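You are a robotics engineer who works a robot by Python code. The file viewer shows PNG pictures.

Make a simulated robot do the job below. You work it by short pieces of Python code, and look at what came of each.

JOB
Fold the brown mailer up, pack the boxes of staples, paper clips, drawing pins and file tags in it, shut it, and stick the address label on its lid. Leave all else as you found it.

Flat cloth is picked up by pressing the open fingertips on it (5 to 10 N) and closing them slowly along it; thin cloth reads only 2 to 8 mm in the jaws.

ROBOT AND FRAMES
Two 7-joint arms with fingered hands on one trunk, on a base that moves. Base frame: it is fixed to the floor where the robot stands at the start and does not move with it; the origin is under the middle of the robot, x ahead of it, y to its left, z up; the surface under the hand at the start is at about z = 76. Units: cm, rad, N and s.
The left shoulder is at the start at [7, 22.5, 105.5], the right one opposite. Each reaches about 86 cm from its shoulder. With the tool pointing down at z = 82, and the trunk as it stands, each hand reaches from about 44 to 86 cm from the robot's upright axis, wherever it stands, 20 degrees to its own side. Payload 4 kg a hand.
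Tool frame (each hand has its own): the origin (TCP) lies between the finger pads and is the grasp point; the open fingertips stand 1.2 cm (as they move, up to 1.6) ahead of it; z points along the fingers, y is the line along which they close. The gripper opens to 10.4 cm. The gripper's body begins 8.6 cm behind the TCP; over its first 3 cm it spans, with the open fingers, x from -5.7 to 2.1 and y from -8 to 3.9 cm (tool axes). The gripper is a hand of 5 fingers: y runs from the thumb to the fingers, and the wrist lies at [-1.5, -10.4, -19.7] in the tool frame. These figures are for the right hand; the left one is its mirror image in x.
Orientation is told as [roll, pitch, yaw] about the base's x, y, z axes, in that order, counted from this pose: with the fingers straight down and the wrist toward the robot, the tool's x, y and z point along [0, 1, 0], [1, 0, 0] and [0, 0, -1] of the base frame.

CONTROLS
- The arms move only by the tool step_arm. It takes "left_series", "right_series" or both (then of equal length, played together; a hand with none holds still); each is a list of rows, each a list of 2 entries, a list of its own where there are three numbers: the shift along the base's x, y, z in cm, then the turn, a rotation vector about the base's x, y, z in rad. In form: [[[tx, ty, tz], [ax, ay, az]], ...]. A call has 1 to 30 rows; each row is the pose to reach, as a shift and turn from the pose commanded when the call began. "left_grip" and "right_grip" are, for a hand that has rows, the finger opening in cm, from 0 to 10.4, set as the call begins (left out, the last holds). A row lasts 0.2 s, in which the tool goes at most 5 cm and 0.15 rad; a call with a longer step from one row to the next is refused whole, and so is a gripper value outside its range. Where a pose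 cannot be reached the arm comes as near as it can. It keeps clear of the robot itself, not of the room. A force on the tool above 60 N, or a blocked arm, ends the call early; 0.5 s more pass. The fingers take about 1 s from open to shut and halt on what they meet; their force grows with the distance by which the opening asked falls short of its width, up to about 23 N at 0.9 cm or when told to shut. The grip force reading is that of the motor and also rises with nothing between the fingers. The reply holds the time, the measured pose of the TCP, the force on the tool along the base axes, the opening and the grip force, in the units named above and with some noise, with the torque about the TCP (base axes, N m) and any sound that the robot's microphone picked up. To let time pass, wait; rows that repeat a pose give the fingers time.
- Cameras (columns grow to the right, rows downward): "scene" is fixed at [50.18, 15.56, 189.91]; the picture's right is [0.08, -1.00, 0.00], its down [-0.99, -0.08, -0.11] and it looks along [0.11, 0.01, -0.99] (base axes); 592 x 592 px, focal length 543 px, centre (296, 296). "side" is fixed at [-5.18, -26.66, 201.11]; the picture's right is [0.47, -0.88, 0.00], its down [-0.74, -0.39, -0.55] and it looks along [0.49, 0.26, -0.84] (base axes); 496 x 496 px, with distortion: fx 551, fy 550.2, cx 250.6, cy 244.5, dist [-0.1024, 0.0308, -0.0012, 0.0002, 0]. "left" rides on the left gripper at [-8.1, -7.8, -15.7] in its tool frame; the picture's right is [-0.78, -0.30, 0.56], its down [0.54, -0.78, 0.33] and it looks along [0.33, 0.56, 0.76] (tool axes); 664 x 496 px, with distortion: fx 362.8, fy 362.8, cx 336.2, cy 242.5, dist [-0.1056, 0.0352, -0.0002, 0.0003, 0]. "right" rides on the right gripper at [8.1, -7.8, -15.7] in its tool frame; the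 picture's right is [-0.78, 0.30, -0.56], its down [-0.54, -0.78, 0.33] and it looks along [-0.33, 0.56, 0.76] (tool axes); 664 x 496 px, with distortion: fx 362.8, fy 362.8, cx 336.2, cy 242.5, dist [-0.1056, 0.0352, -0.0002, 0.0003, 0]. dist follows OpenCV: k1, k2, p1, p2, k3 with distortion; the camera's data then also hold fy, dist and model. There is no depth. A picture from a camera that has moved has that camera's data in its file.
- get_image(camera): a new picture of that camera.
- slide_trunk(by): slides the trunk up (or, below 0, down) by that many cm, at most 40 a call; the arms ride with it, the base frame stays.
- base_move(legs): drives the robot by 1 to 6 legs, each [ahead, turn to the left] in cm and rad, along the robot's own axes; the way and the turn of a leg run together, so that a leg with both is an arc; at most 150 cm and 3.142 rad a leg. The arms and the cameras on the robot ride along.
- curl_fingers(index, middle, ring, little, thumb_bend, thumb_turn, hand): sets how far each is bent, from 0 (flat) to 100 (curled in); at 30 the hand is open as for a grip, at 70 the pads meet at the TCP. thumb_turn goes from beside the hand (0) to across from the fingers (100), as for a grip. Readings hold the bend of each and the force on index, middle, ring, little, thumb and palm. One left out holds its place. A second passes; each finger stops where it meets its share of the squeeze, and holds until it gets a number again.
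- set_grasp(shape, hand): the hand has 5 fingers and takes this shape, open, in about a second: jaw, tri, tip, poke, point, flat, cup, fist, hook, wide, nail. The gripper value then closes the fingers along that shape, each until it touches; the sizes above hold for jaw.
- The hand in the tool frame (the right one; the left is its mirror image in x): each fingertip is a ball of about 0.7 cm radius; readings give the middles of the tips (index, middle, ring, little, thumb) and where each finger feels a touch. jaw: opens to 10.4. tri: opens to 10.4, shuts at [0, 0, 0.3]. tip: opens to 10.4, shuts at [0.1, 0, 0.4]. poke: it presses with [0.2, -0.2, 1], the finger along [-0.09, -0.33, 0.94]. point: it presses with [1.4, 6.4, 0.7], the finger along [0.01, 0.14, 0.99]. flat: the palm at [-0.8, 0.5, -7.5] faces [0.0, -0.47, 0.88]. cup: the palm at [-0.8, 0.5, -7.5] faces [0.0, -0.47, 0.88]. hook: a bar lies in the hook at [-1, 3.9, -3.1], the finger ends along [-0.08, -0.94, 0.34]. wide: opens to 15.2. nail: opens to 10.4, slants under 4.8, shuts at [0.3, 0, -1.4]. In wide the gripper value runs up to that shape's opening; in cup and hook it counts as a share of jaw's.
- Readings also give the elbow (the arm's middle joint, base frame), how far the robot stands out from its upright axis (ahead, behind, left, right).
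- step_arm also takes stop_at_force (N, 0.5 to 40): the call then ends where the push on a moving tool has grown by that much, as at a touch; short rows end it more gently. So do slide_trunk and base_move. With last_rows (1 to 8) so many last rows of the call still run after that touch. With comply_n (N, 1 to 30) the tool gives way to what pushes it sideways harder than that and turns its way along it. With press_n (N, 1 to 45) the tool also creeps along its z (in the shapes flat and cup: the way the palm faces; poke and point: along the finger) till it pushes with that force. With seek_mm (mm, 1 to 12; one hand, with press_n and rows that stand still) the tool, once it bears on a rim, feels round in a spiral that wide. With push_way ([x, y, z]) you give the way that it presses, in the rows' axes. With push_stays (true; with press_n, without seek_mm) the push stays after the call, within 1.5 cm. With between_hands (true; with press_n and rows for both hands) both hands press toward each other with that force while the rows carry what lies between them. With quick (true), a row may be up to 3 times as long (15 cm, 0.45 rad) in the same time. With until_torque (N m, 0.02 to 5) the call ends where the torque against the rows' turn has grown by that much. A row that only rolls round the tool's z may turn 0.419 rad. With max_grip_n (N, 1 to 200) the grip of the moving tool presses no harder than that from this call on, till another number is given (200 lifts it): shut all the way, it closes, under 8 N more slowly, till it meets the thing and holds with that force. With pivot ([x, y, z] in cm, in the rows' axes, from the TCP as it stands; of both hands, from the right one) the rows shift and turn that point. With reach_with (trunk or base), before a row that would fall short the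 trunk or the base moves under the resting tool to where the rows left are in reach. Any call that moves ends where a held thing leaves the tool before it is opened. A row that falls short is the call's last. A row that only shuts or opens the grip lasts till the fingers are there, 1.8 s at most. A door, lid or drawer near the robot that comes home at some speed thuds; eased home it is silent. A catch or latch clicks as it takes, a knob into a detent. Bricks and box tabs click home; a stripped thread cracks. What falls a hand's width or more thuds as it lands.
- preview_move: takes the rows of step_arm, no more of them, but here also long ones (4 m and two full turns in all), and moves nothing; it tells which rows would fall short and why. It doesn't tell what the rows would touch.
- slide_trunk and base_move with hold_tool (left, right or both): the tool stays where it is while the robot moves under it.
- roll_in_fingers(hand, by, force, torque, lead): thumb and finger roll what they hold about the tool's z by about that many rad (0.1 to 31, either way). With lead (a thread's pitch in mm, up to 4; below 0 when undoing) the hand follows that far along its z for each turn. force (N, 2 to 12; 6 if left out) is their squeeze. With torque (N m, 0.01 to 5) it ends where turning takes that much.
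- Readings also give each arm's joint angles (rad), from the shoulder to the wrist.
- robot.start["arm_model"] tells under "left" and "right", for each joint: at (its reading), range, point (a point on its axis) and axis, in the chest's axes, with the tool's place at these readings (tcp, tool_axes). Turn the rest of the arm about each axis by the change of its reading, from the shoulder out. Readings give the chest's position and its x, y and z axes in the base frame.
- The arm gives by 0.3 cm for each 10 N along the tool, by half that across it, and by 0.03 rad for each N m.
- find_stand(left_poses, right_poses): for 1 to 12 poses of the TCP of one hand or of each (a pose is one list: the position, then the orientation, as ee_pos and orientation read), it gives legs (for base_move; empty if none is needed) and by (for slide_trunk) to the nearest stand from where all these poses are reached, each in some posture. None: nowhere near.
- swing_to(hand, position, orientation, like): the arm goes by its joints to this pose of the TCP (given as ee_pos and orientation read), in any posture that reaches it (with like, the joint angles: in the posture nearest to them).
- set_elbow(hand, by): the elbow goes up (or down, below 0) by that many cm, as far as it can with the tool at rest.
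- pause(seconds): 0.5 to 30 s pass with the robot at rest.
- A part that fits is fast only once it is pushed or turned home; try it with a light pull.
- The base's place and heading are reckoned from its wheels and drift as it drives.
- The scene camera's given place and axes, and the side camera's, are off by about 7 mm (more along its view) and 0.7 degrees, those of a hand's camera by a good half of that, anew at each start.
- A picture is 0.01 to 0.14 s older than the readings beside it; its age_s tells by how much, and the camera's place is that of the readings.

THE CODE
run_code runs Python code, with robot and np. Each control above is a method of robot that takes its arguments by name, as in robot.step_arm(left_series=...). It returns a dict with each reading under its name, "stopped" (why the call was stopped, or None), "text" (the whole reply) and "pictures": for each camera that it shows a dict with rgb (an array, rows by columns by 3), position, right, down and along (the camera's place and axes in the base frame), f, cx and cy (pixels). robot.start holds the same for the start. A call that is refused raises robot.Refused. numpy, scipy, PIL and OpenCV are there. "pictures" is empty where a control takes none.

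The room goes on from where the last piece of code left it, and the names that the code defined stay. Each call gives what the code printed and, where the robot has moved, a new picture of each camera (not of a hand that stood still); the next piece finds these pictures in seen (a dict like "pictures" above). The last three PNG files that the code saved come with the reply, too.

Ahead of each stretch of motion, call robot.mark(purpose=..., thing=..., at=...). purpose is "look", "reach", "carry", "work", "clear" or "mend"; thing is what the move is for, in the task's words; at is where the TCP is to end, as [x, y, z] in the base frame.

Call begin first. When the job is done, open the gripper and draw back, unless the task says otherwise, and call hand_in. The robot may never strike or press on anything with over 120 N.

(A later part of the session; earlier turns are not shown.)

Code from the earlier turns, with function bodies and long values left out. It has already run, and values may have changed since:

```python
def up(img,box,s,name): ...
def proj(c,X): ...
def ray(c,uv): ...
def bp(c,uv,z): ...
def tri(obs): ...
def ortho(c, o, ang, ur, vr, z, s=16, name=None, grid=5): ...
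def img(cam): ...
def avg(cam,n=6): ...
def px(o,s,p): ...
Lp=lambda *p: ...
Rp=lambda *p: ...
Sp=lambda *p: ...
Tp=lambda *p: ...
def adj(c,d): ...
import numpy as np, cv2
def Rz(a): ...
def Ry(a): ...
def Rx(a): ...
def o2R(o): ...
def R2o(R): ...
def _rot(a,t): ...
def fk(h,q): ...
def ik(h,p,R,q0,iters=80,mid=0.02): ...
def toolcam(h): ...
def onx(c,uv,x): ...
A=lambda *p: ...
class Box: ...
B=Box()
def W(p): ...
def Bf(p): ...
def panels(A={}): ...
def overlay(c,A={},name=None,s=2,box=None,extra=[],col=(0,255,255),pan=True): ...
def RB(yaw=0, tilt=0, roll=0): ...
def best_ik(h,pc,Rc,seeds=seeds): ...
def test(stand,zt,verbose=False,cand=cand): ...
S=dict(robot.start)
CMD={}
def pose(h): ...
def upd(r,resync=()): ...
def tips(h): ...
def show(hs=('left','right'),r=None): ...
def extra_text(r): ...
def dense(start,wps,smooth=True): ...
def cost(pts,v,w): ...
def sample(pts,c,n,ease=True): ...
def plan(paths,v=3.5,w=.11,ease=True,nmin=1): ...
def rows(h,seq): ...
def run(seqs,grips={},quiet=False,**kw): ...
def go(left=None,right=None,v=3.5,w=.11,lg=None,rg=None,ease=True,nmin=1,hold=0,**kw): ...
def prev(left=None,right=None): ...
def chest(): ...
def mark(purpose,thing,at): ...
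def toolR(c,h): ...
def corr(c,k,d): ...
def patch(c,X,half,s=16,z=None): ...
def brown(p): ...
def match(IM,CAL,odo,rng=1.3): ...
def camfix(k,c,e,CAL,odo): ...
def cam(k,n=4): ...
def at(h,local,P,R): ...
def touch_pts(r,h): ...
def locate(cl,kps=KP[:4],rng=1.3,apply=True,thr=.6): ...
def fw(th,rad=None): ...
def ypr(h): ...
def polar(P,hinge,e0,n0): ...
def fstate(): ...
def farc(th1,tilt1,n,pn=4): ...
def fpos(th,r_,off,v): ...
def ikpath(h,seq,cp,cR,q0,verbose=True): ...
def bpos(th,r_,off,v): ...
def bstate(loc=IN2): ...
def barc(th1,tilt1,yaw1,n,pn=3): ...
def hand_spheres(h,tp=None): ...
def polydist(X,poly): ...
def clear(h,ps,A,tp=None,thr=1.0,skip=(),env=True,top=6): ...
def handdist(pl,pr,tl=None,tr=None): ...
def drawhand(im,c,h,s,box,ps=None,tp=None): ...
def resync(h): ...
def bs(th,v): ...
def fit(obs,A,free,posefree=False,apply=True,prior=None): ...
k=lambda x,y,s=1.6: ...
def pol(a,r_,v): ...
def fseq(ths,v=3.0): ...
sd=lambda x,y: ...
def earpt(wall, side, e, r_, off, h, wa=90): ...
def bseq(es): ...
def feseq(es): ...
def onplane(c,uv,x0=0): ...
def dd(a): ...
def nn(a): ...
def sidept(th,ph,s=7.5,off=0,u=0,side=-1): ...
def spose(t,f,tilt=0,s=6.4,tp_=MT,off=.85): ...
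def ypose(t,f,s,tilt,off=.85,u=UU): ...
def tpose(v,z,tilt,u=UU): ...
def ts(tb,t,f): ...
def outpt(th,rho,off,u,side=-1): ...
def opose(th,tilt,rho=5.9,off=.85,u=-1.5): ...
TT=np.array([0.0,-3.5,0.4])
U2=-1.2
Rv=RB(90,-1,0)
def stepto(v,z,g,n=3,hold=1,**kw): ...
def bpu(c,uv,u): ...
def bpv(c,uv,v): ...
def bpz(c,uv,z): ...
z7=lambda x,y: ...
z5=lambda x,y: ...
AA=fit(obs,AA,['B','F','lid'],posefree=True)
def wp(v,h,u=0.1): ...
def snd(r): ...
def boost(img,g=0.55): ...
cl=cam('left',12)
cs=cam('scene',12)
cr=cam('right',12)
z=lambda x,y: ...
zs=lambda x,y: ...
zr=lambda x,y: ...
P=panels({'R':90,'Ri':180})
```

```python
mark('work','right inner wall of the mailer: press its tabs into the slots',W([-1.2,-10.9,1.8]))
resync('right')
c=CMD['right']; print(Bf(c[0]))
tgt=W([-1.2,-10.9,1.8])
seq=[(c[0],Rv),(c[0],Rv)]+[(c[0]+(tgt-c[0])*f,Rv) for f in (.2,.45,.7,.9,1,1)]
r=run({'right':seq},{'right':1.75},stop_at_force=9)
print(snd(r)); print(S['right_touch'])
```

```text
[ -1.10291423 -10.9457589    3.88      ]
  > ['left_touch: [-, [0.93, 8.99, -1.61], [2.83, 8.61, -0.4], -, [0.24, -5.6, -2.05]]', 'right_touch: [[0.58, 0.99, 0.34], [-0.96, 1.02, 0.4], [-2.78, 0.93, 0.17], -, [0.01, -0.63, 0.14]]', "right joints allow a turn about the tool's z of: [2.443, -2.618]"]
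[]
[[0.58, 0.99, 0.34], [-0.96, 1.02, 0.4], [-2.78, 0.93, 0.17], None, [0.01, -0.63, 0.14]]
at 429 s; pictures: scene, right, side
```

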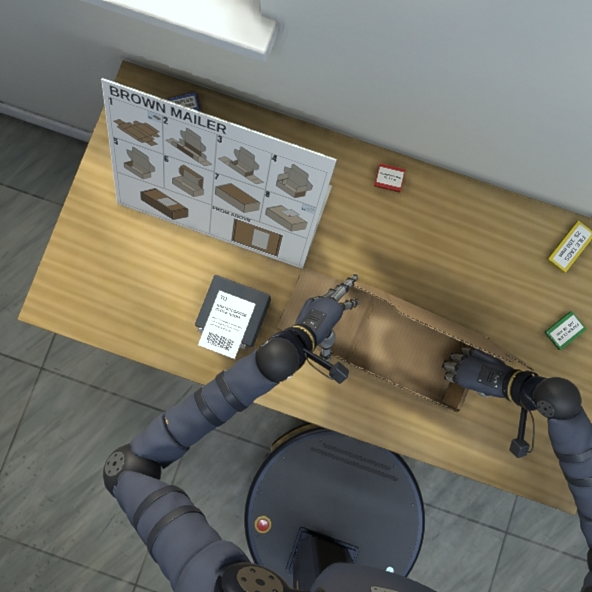

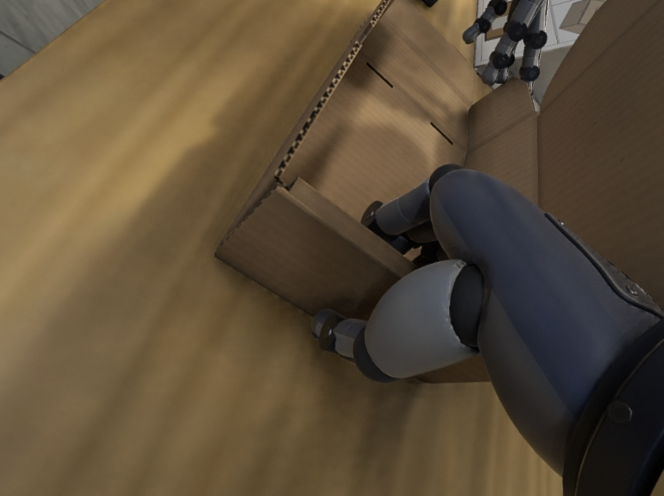

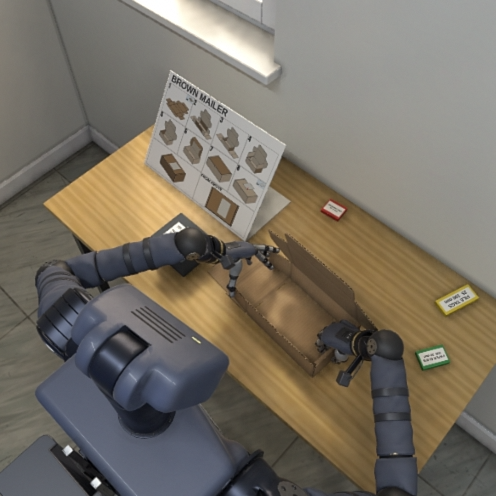

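```python
show()
c=CMD['right']
r=run({'right':[c]*5},{'right':0.0},max_grip_n=200)
print(snd(r)); show(); print(r['text'][-900:])
cl=cam('left',12); up(boost(cl['rgb'],0.45),(560,60,664,230),6,'l.png')
```

```text
left box [-1.73 15.41  5.34] rpy [-23.7  -0.6   1.4] err [-0.03 -0.03  0.  ] F(box) [ 0.6 -0.1  1. ] w 10.95 ff [0.1, 2.8, 1.9, 0.0, 0.4, 0.1] q [ 0.19  0.86 -0.43  2.02  0.8  -0.97  0.73]
right box [ -1.35 -11.03   1.88] rpy [ 0.1  0.7 90.5] err [-0.15 -0.13  0.08] F(box) [-0.5  1.3  3.3] w 1.69 ff [2.1, 0.6, 1.1, 0.0, 1.9, 0.0] q [ 0.62  0.48 -0.81  1.67  1.2  -1.3  -0.75]
t 428.8 stopped: None
  > ['left_mean force: [-0.09, -0.59, 0.9]', 'left_touch: [-, [0.84, 8.97, -1.7], [2.81, 8.64, -0.39], -, [0.18, -5.55, -1.96]]', 'right_mean force: [0.19, 0.93, 1.44]', 'right_touch: [[0.77, 0.96, 0.43], [-1.09, 0.84, 0.37], [-2.78, 0.76, 0.12], [-4.3, 0.61, -1.2], [0.0, -0.56, 0.16]]', "right joints allow a turn about the tool's z of: [2.443, -2.618]"]
[]
left box [-1.7  15.39  5.34] rpy [-23.7  -0.6   1.4] err [-0.01 -0.04  0.  ] F(box) [ 0.3 -0.4  0.4] w 10.96 ff [0.1, 2.7, 1.7, 0.0, 0.9, 0.0] q [ 0.19  0.86 -0.43  2.02  0.8  -0.97  0.73]
right box [ -1.46 -11.09   1.83] rpy [ 0.1  0.7 90.5] err [-0.26 -0.19  0.03] F(box) [-0.1  1.5  0.1] w 1.26 ff [11.0, 4.0, 3.0, 0.9, 18.0, 0.0] q [ 0.62  0.48 -0.81  1.67  1.2  -1.3  -0.75]
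t 430.8 stopped: None
 1.5, 0.1]
right_mean force: [0.19, 0.93, 1.44]
right_wrist_torque: [-0.01, 0.01, 0.05]
right_width: 1.26
right_grip_force: 23.3
right_shape: jaw
right_bend: [66.0, 66.0, 66.0, 69.0, 66.0, 100.0]
right_finger forces: [11.0, 4.0, 3.0, 0.9, 18.0, 0.0]
right_fingertips: [[0.68, 1.26, 0.25], [-1.04, 1.26, 0.29], [-2.75, 1.32, 0.03], [-4.23, 1.15, -1.3], [-0.05, -1.08, 0.2]]
right_touch: [[0.77, 0.96, 0.43], [-1.09, 0.84, 0.37], [-2.78, 0.76, 0.12], [-4.3, 0.61, -1.2], [0.0, -0.56, 0.16]]
right_joint angles: [0.62, 0.485, -0.806, 1.67, 1.199, -1.3, -0.754]
right_elbow: [18.74, -43.76, 93.05]
right joints allow a turn about the tool's z of: [2.443, -2.618]
trunk travel left (down, up): [-66.2, 27.8]
robot x, y, heading: [3.64, -1.5, -0.259]
stands out: [60.2, 27.0, 55.1, 44.6]
chest position: [3.6, -1.69, 116.68]
chest axes: [[0.9653, -0.261, -0.0001], [0.261, 0.9653, 0.0], [0.0001, 0.0, 1.0]]
at 431 s; pictures: scene, right, side, l.png
```

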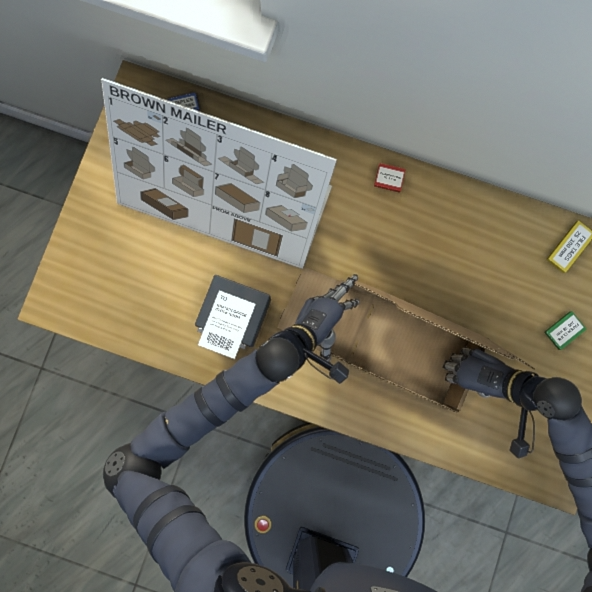

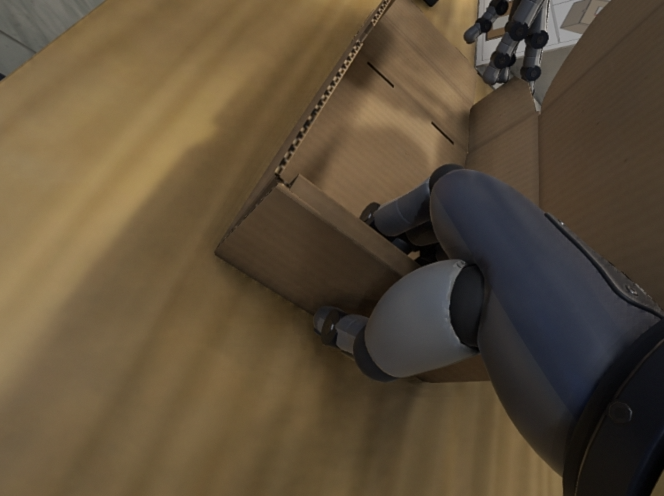

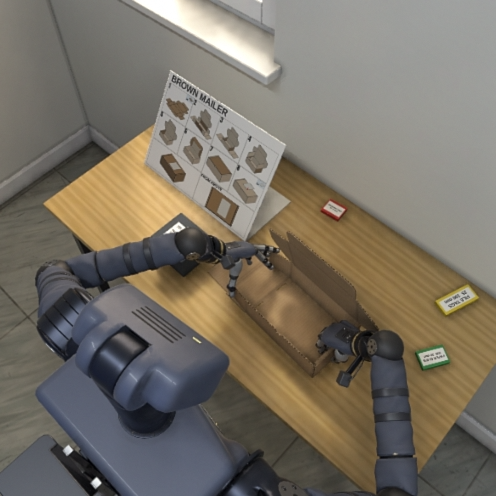

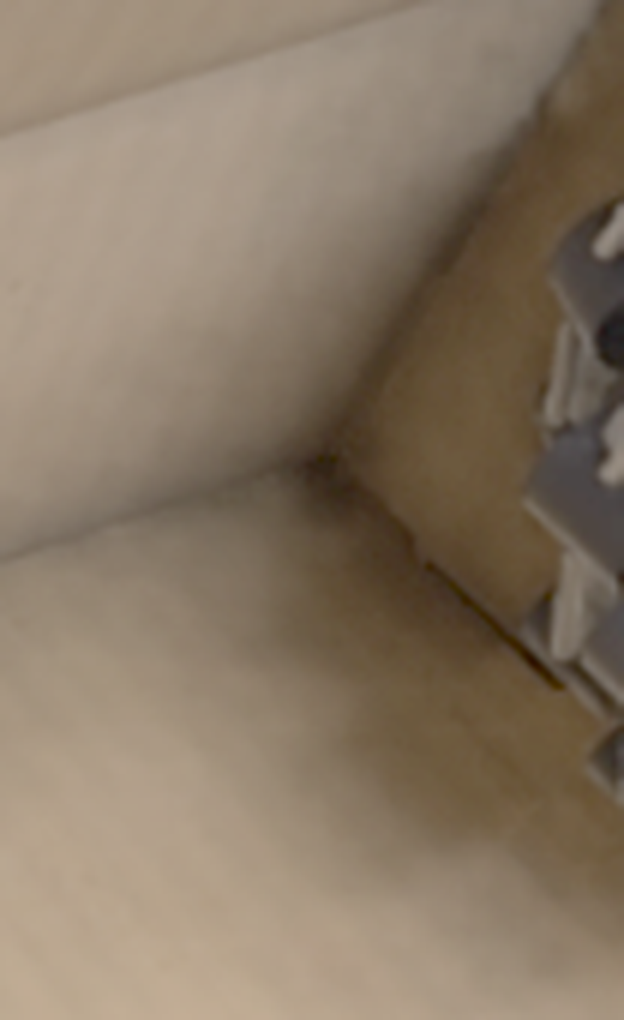

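```python
cr=cam('right',12); cs=cam('scene',12); cl=cam('left',24)
up(boost(cr['rgb'],0.7),(200,150,400,330),6,'r.png')
up(boost(cl['rgb'],0.45),(600,115,664,195),14,'l.png')
up(boost(cs['rgb'],0.6),(420,350,490,425),14,'s.png')
for p in [(330,460),(425,565),(560,685),(415,540)]:
    print(p,np.round(bpz(cl,z(*p),0),2))
```

```text
(330, 460) [  7.27 -10.43   0.  ]
(425, 565) [  5.08 -10.2    0.  ]
(560, 685) [  2.66 -10.25   0.  ]
(415, 540) [  5.52 -10.4    0.  ]
at 431 s; pictures: r.png, l.png, s.png
```

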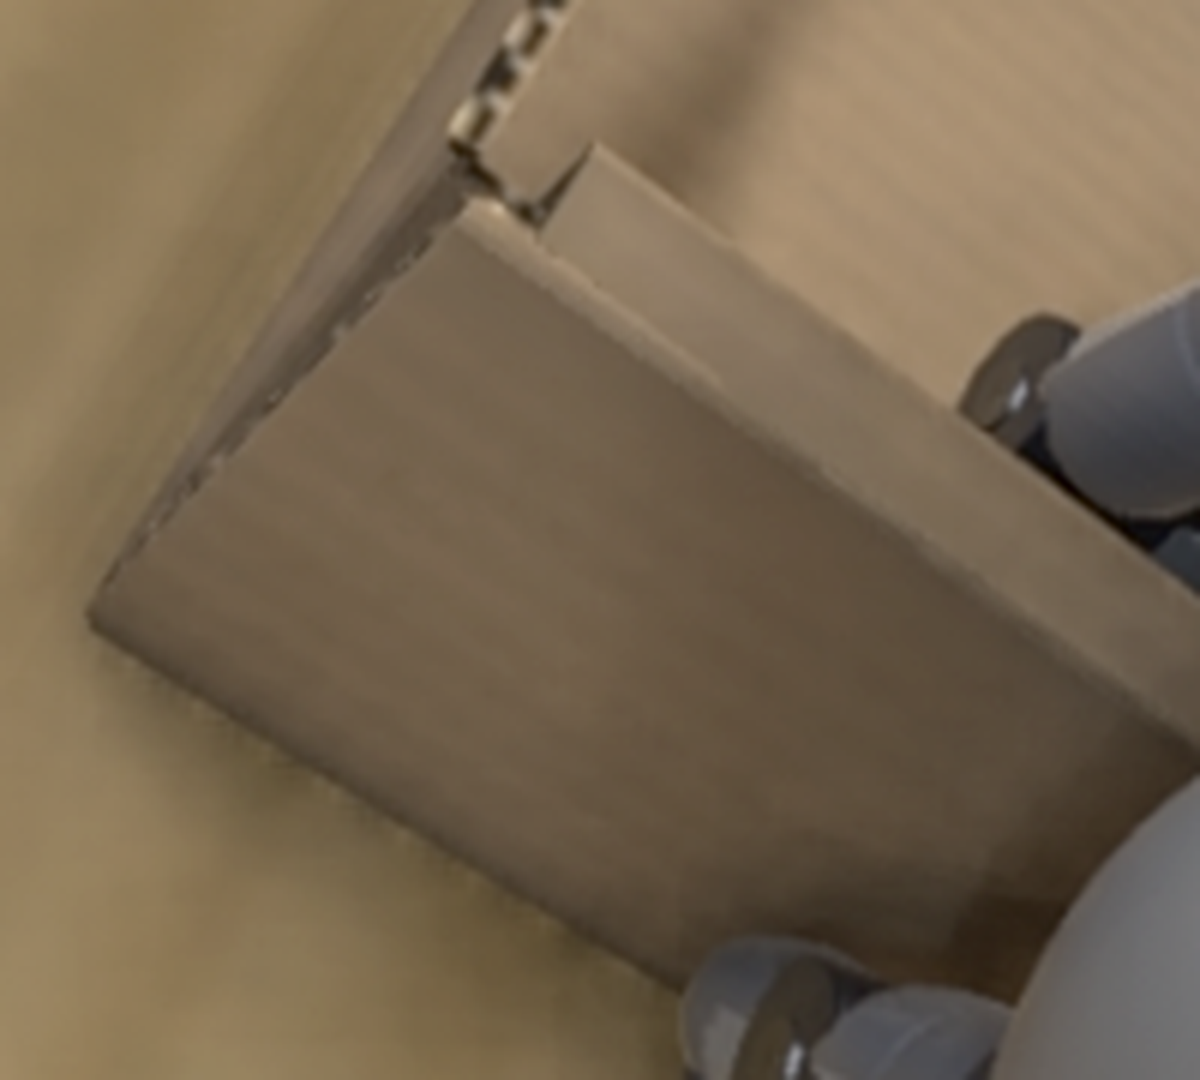

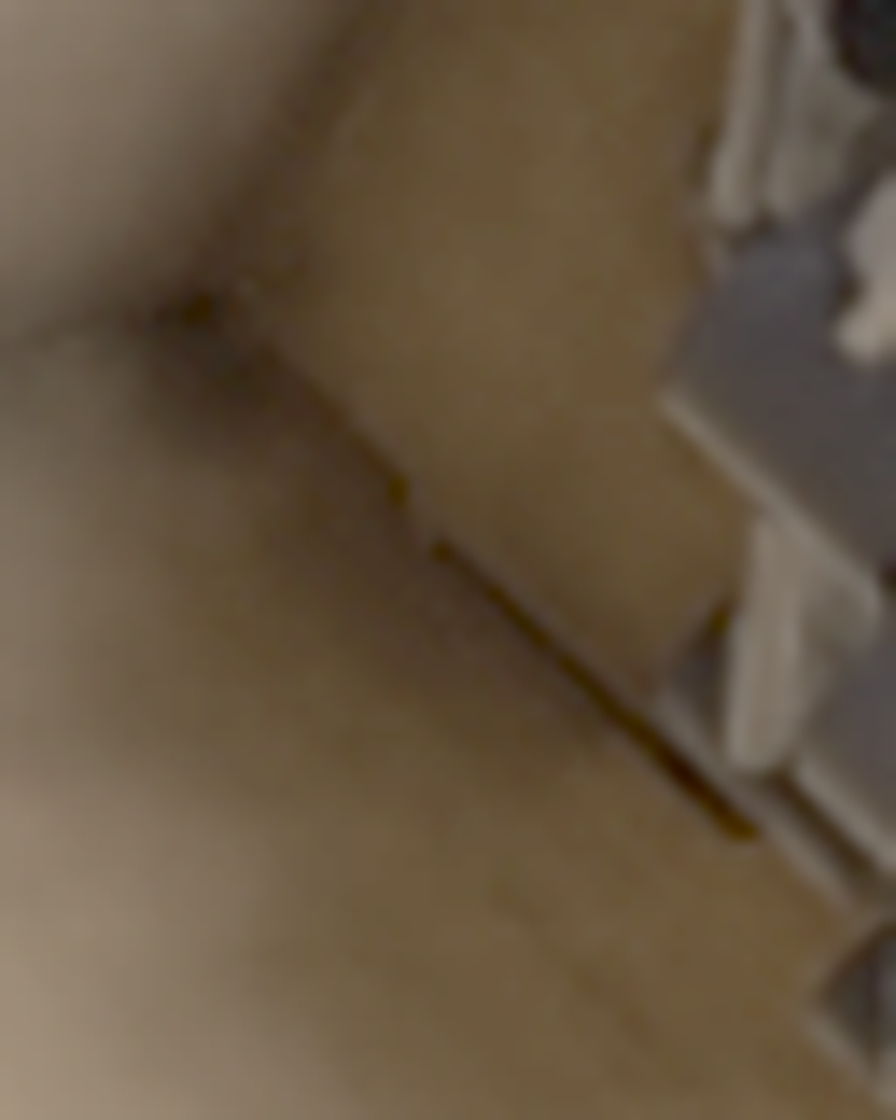

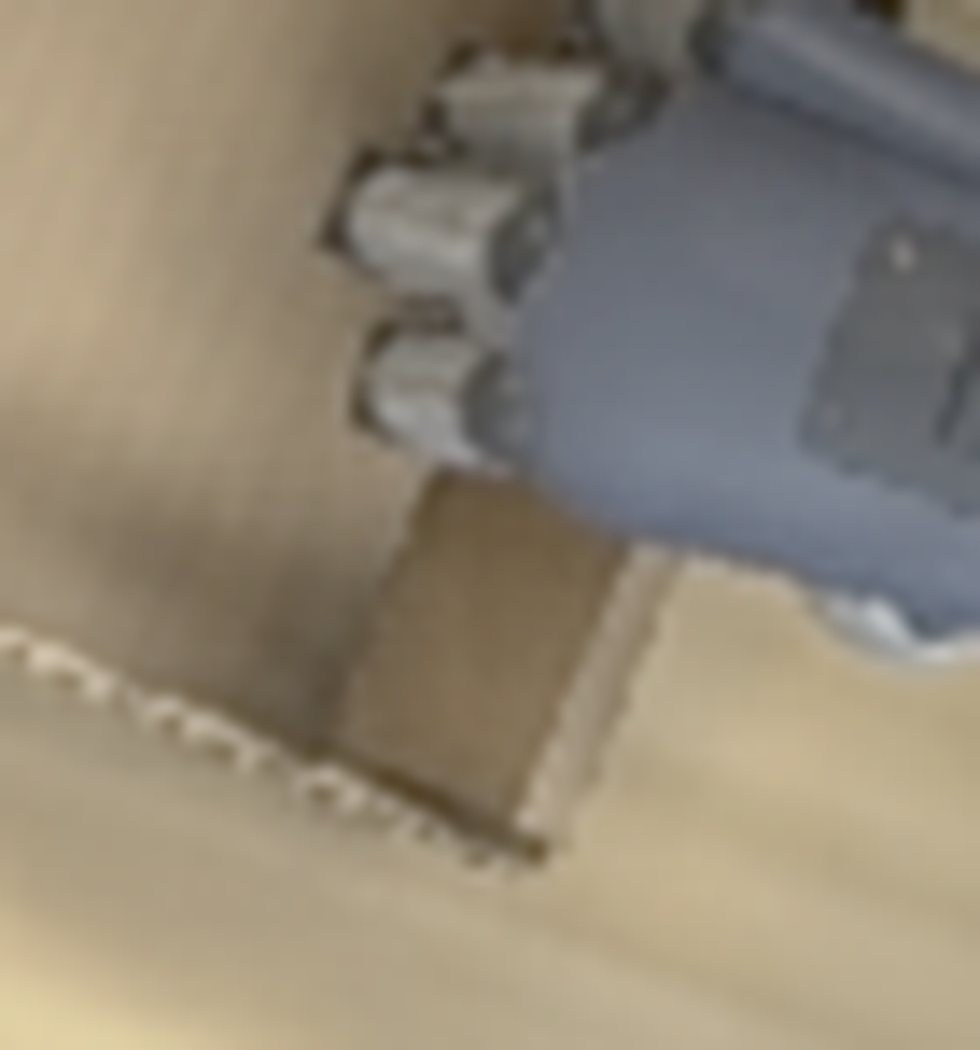

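```python
print(r['text'][:1200])
up(boost(cl['rgb'],0.8),(350,190,470,390),6,'l.png')
up(boost(cl['rgb'],0.8),(150,0,400,220),4.5,'l2.png')
up(boost(cl['rgb'],0.8),(560,290,664,370),10,'l3.png')
```

```text
time_s: 430.8
left_ee_pos: [56.46, 5.19, 81.62]
left_orientation: [-0.414, -0.011, -0.311]
left_ft_force: [0.1, -0.5, 0.4]
left_mean force: [-0.09, -0.59, 0.9]
left_wrist_torque: [-0.03, -0.03, -0.03]
left_width: 10.96
left_grip_force: 2.4
left_shape: fingers
left_bend: [32.0, 4.0, 15.0, 54.0, 7.0, 100.0]
left_finger forces: [0.1, 2.7, 1.7, 0.0, 0.9, 0.0]
left_fingertips: [[-0.64, 5.59, 0.41], [0.99, 10.06, -1.19], [2.78, 7.94, -0.69], [4.21, 3.05, -1.25], [0.46, -6.71, -0.32]]
left_touch: [-, [0.84, 8.97, -1.7], [2.81, 8.64, -0.39], -, [0.18, -5.55, -1.96]]
left_joint angles: [0.192, 0.86, -0.429, 2.023, 0.798, -0.972, 0.731]
left_elbow: [28.45, 40.33, 95.42]
right_ee_pos: [47.97, -19.9, 78.11]
right_orientation: [0.001, 0.012, 1.244]
right_ft_force: [0.4, 1.5, 0.1]
right_mean force: [0.19, 0.93, 1.44]
right_wrist_torque: [-0.01, 0.01, 0.05]
right_width: 1.26
right_grip_force: 23.3
right_shape: jaw
right_bend: [66.0, 66.0, 66.0, 69.0, 66.0, 100.0]
right_finger forces: [11.0, 4.0, 3.0, 0.9, 18.0, 0.0]
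right_fingertips: [[0.68, 1.26, 0.25], [-1.04, 1.26, 0.29], [-2.75, 1.32, 0.03], [-4.23, 1.15, -1.3], [-0.05, -1.08, 0.2]]
right_touch: [[0.77, 0.96, 0.43], [-1.09, 0.84, 0.37], [-2.7
at 431 s; pictures: l.png, l2.png, l3.png
```

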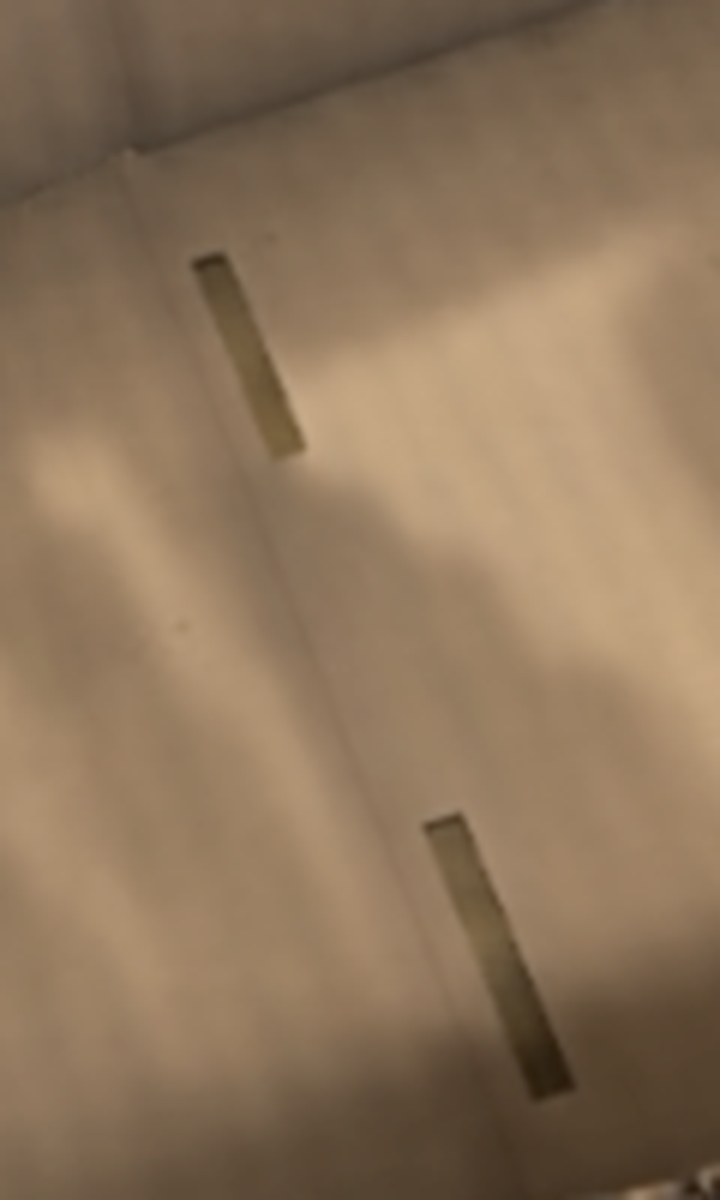

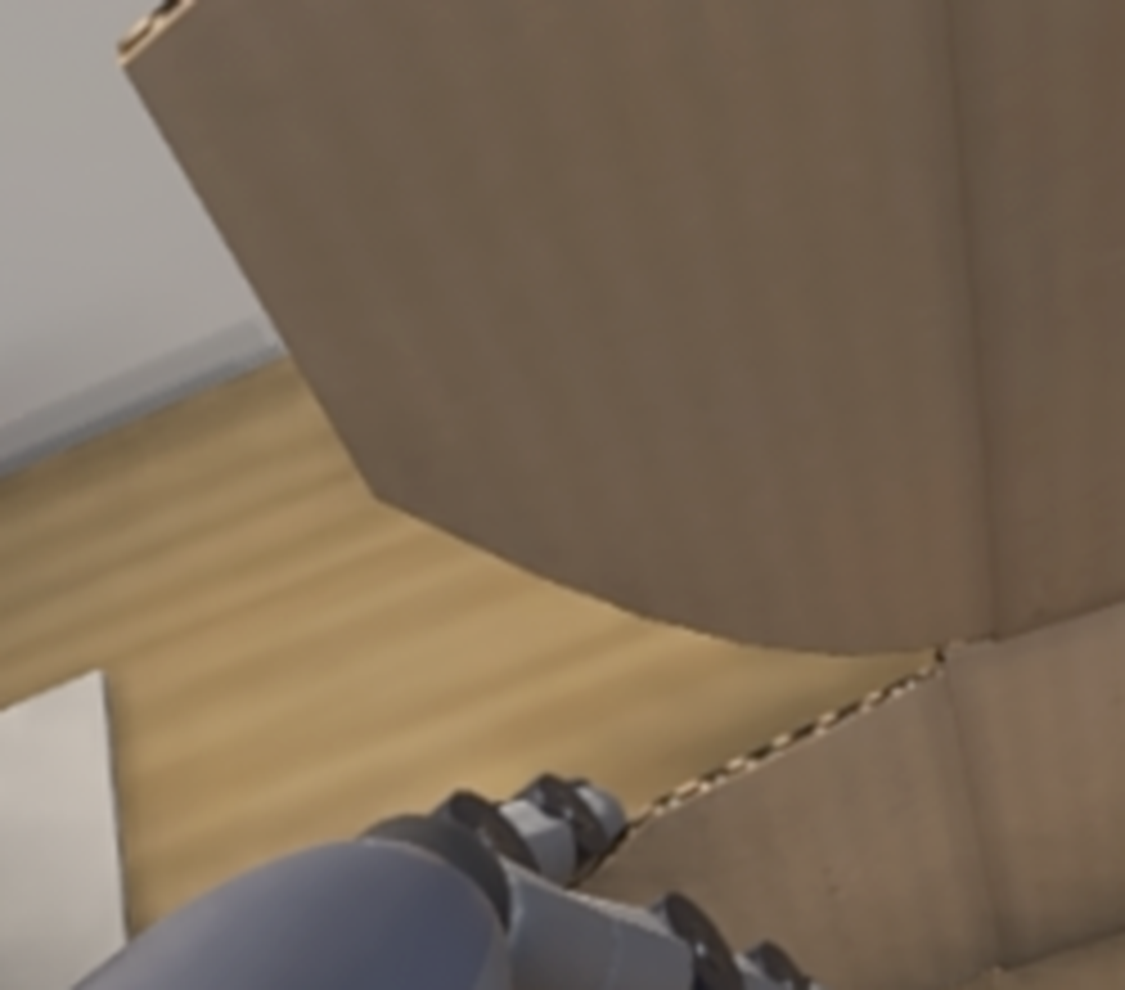

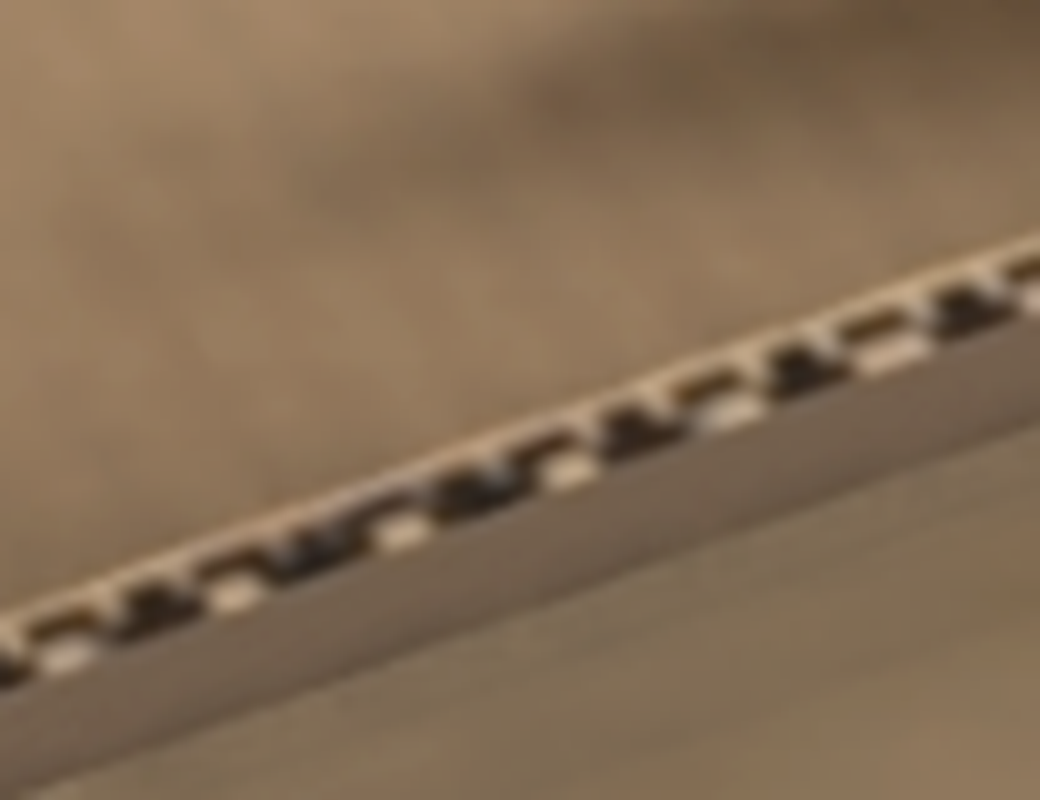

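```python
for a in (86,88,90):
    P=panels({'F':a,'FR':90,'B':a,'BR':90}); print(a,np.round(P['FR'],2).tolist())
print(np.round(panels({})['BL'],2).tolist(), np.round(panels({})['B'],2).tolist())
# back-left ear outline from the left camera
z2=lambda x,y:(150+x/4.5-.39,0+y/4.5-.39)
for p in [(945,650),(940,678),(630,828),(1000,968),(990,638),(1120,600)]:
    print(p,np.round(bpu(cl,z2(*p),7.8),2))
up(boost(cl['rgb'],0.8),(230,130,400,270),7,'l.png')
up(boost(cr['rgb'],0.8),(430,50,560,190),8,'r.png')
print(np.round([Bf(p) for p in tips('left')],2))
```

```text
86 [[-7.72, -11.3, 0.25], [-0.93, -11.3, 0.72], [-0.56, -11.3, 1.15], [-0.93, -11.3, 6.39], [-3.32, -11.3, 7.67], [-8.22, -11.3, 7.38]]
88 [[-7.71, -11.3, 0.25], [-0.91, -11.3, 0.49], [-0.53, -11.3, 0.9], [-0.71, -11.3, 6.15], [-3.06, -11.3, 7.52], [-7.96, -11.3, 7.4]]
90 [[-7.7, -11.3, 0.25], [-0.9, -11.3, 0.25], [-0.5, -11.3, 0.65], [-0.5, -11.3, 5.9], [-2.8, -11.3, 7.35], [-7.7, -11.3, 7.4]]
[[7.95, 11.3, 0.0], [7.95, 18.1, 0.0], [8.35, 18.5, 0.0], [13.6, 18.5, 0.0], [15.05, 16.2, 0.0], [15.1, 11.3, 0.0]] [[7.7, -11.3, 0.0], [7.7, 11.3, 0.0], [15.4, 11.3, 0.0], [15.4, -11.3, 0.0]]
(945, 650) [ 7.8  11.25  7.65]
(940, 678) [ 7.8  11.4   7.17]
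(630, 828) [ 7.8  16.47  6.36]
(1000, 968) [ 7.8  11.38 -0.04]
(990, 638) [ 7.8  10.57  7.59]
(1120, 600) [7.8  8.58 7.48]
[[ 3.91 14.78  5.28]
 [ 8.31 17.02  6.14]
 [ 6.17 18.41  4.94]
 [ 1.25 19.82  4.82]
 [-8.42 15.78  5.37]]
at 431 s; pictures: l.png, r.png
```

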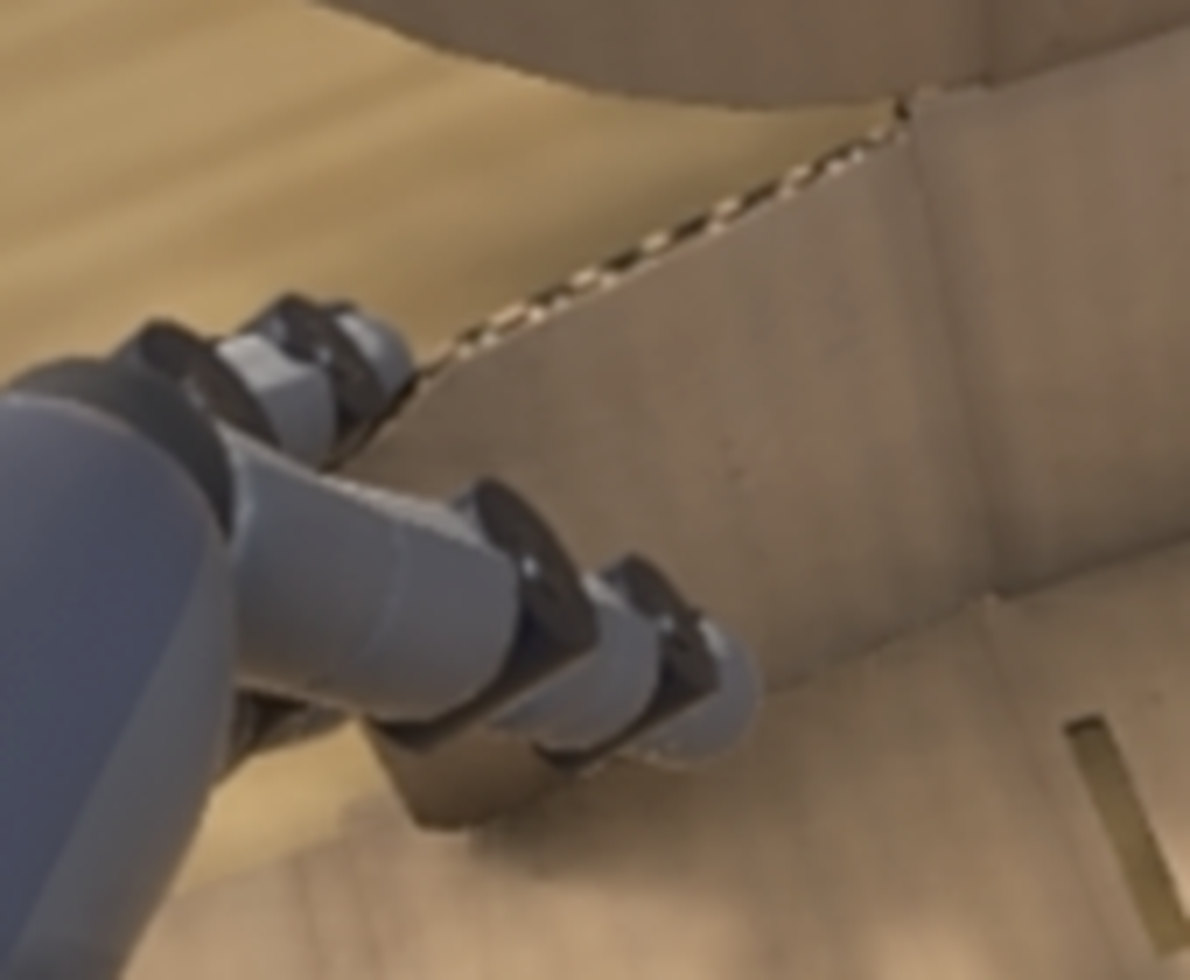

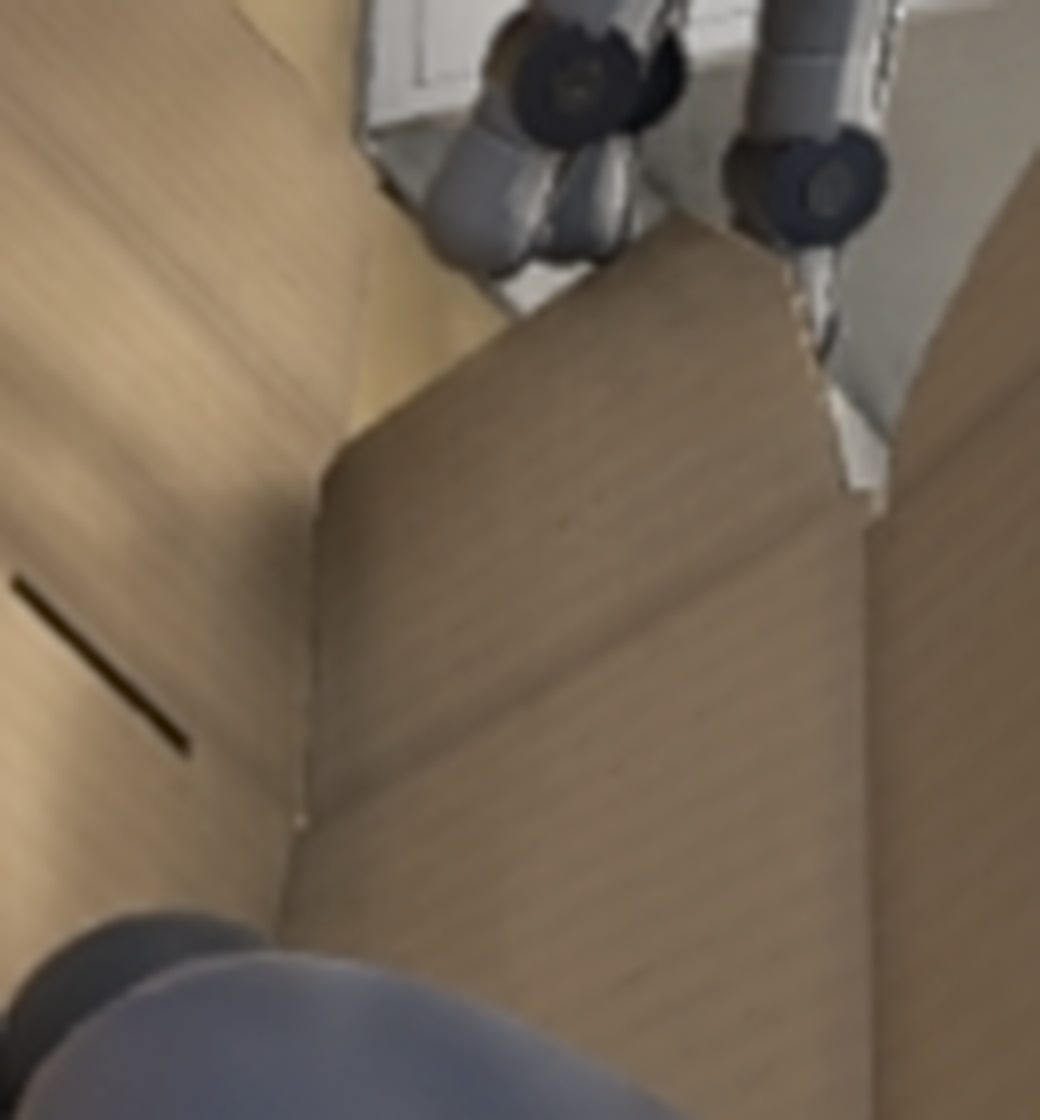

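```python
zr=lambda x,y:(200+x/6-.42,150+y/6-.42)
print('top outer',[np.round(bpz(cr,zr(*p),7.56),2) for p in [(450,130),(535,0)]],'top inner',[np.round(bpz(cr,zr(*p),7.56),2) for p in [(482,148),(575,0)]])
print('bottom outer',[np.round(bpz(cr,zr(*p),-.14),2) for p in [(470,0),(175,475),(90,610)]])
print('outer top',[np.round(bpz(cr,zr(*p),7.56),2) for p in [(455,222),(475,198)]],'bridge',[np.round(bpz(cr,zr(*p),7.7),2) for p in [(540,235),(595,143)]])
zl=lambda x,y:(560+x/10-.45,290+y/10-.45)
print('L top inner',[np.round(bpz(cl,zl(*p),7.56),2) for p in [(0,610),(1040,230)]],'outer',[np.round(bpz(cl,zl(*p),7.56),2) for p in [(0,695),(1040,310)]],'bottom',[np.round(bpz(cl,zl(*p),-.14),2) for p in [(30,790),(1040,415)]])
z3=lambda x,y:(230+x/7-.43,130+y/7-.43)
# back wall: hinge lines, by two cameras
zz=lambda x,y:(430+x/8-.44,50+y/8-.44)
for nm,a,b in [('ear root bottom',z3(992,598),zz(300,822)),('wall top corner',z3(915,92),zz(880,492)),('ear root top',z3(910,135),zz(850,490))]:
    print(nm,np.round(Bf(tri([cl,cr],[a,b])),2) if 0 else '', np.round(bpv(cr,b,11.5),2), np.round(bpv(cl,a,11.5),2))
```

```text
top outer [array([ -8.28, -11.12,   7.56]), array([-8.25, -9.9 ,  7.56])] top inner [array([ -8.06, -11.09,   7.56]), array([-8.04, -9.7 ,  7.56])]
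bottom outer [array([-7.96, -3.34, -0.14]), array([-7.93, -9.96, -0.14]), array([ -7.94, -11.49,  -0.14])]
outer top [array([ -7.98, -11.65,   7.56]), array([ -7.95, -11.42,   7.56])] bridge [array([ -7.54, -11.47,   7.7 ]), array([ -7.52, -10.66,   7.7 ])]
L top inner [array([-7.78,  7.25,  7.56]), array([-7.85,  2.38,  7.56])] outer [array([-8.09,  7.44,  7.56]), array([-8.14,  2.62,  7.56])] bottom [array([-7.75,  4.3 , -0.14]), array([-7.81, -2.49, -0.14])]
ear root bottom  [ 7.67 11.5   0.12] [ 7.35 11.5   0.55]
wall top corner  [ 7.95 11.5   7.74] [ 6.06 11.5   9.32]
ear root top  [ 7.74 11.5   7.52] [ 6.71 11.5   8.27]
at 431 s; pictures: none, as the robot has not moved
```

```python
p0,R0_=pose('right'); piv=np.array([0,.1,.25]); Pv=CMD['right'][0]+CMD['right'][1]@piv
seq=[at('right',piv,Pv,RB(90,t,0)) for t in (1,4,7,10,12,13,13,13)]
r=run({'right':seq},stop_at_force=12)
print(snd(r)); show()
cr=cam('right',8); cl=cam('left',16)
up(boost(cr['rgb'],0.7),(150,130,450,400),4,'r.png')
up(boost(cl['rgb'],0.45),(600,115,664,195),14,'l.png')
```

```text
> ['left_mean force: [1.29, 0.28, 1.34]', 'left_touch: [-, [0.99, 9.06, -1.55], [2.95, 8.66, -0.41], -, [0.28, -5.55, -2.1]]', 'right_mean force: [-1.14, -0.5, 0.58]', 'right_touch: [[0.6, 0.85, 0.26], [-1.13, 0.78, 0.19], [-2.7, 0.73, -0.11], [-4.87, 1.77, -5.75], [-0.02, -0.33, 0.28]]', "right joints allow a turn about the tool's z of: [2.269, -2.618]"]
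[]
left box [-1.69 15.43  5.35] rpy [-23.8  -0.6   1.5] err [ 0.   -0.01  0.01] F(box) [1.4 0.5 1.4] w 10.92 ff [0.1, 3.5, 2.1, 0.1, 0.3, 0.0] q [ 0.19  0.86 -0.43  2.02  0.8  -0.97  0.73]
right box [ -1.44 -11.19   1.52] rpy [  0.1 -12.4  90.5] err [-0.24 -0.23 -0.25] F(box) [-0.4 -1.   1. ] w 1.28 ff [9.3, 3.6, 2.8, 5.0, 21.2, 0.1] q [ 0.51  0.52 -0.69  1.64  1.4  -1.18 -0.96]
t 432.5 stopped: None
at 433 s; pictures: scene, right, side, r.png, l.png
```

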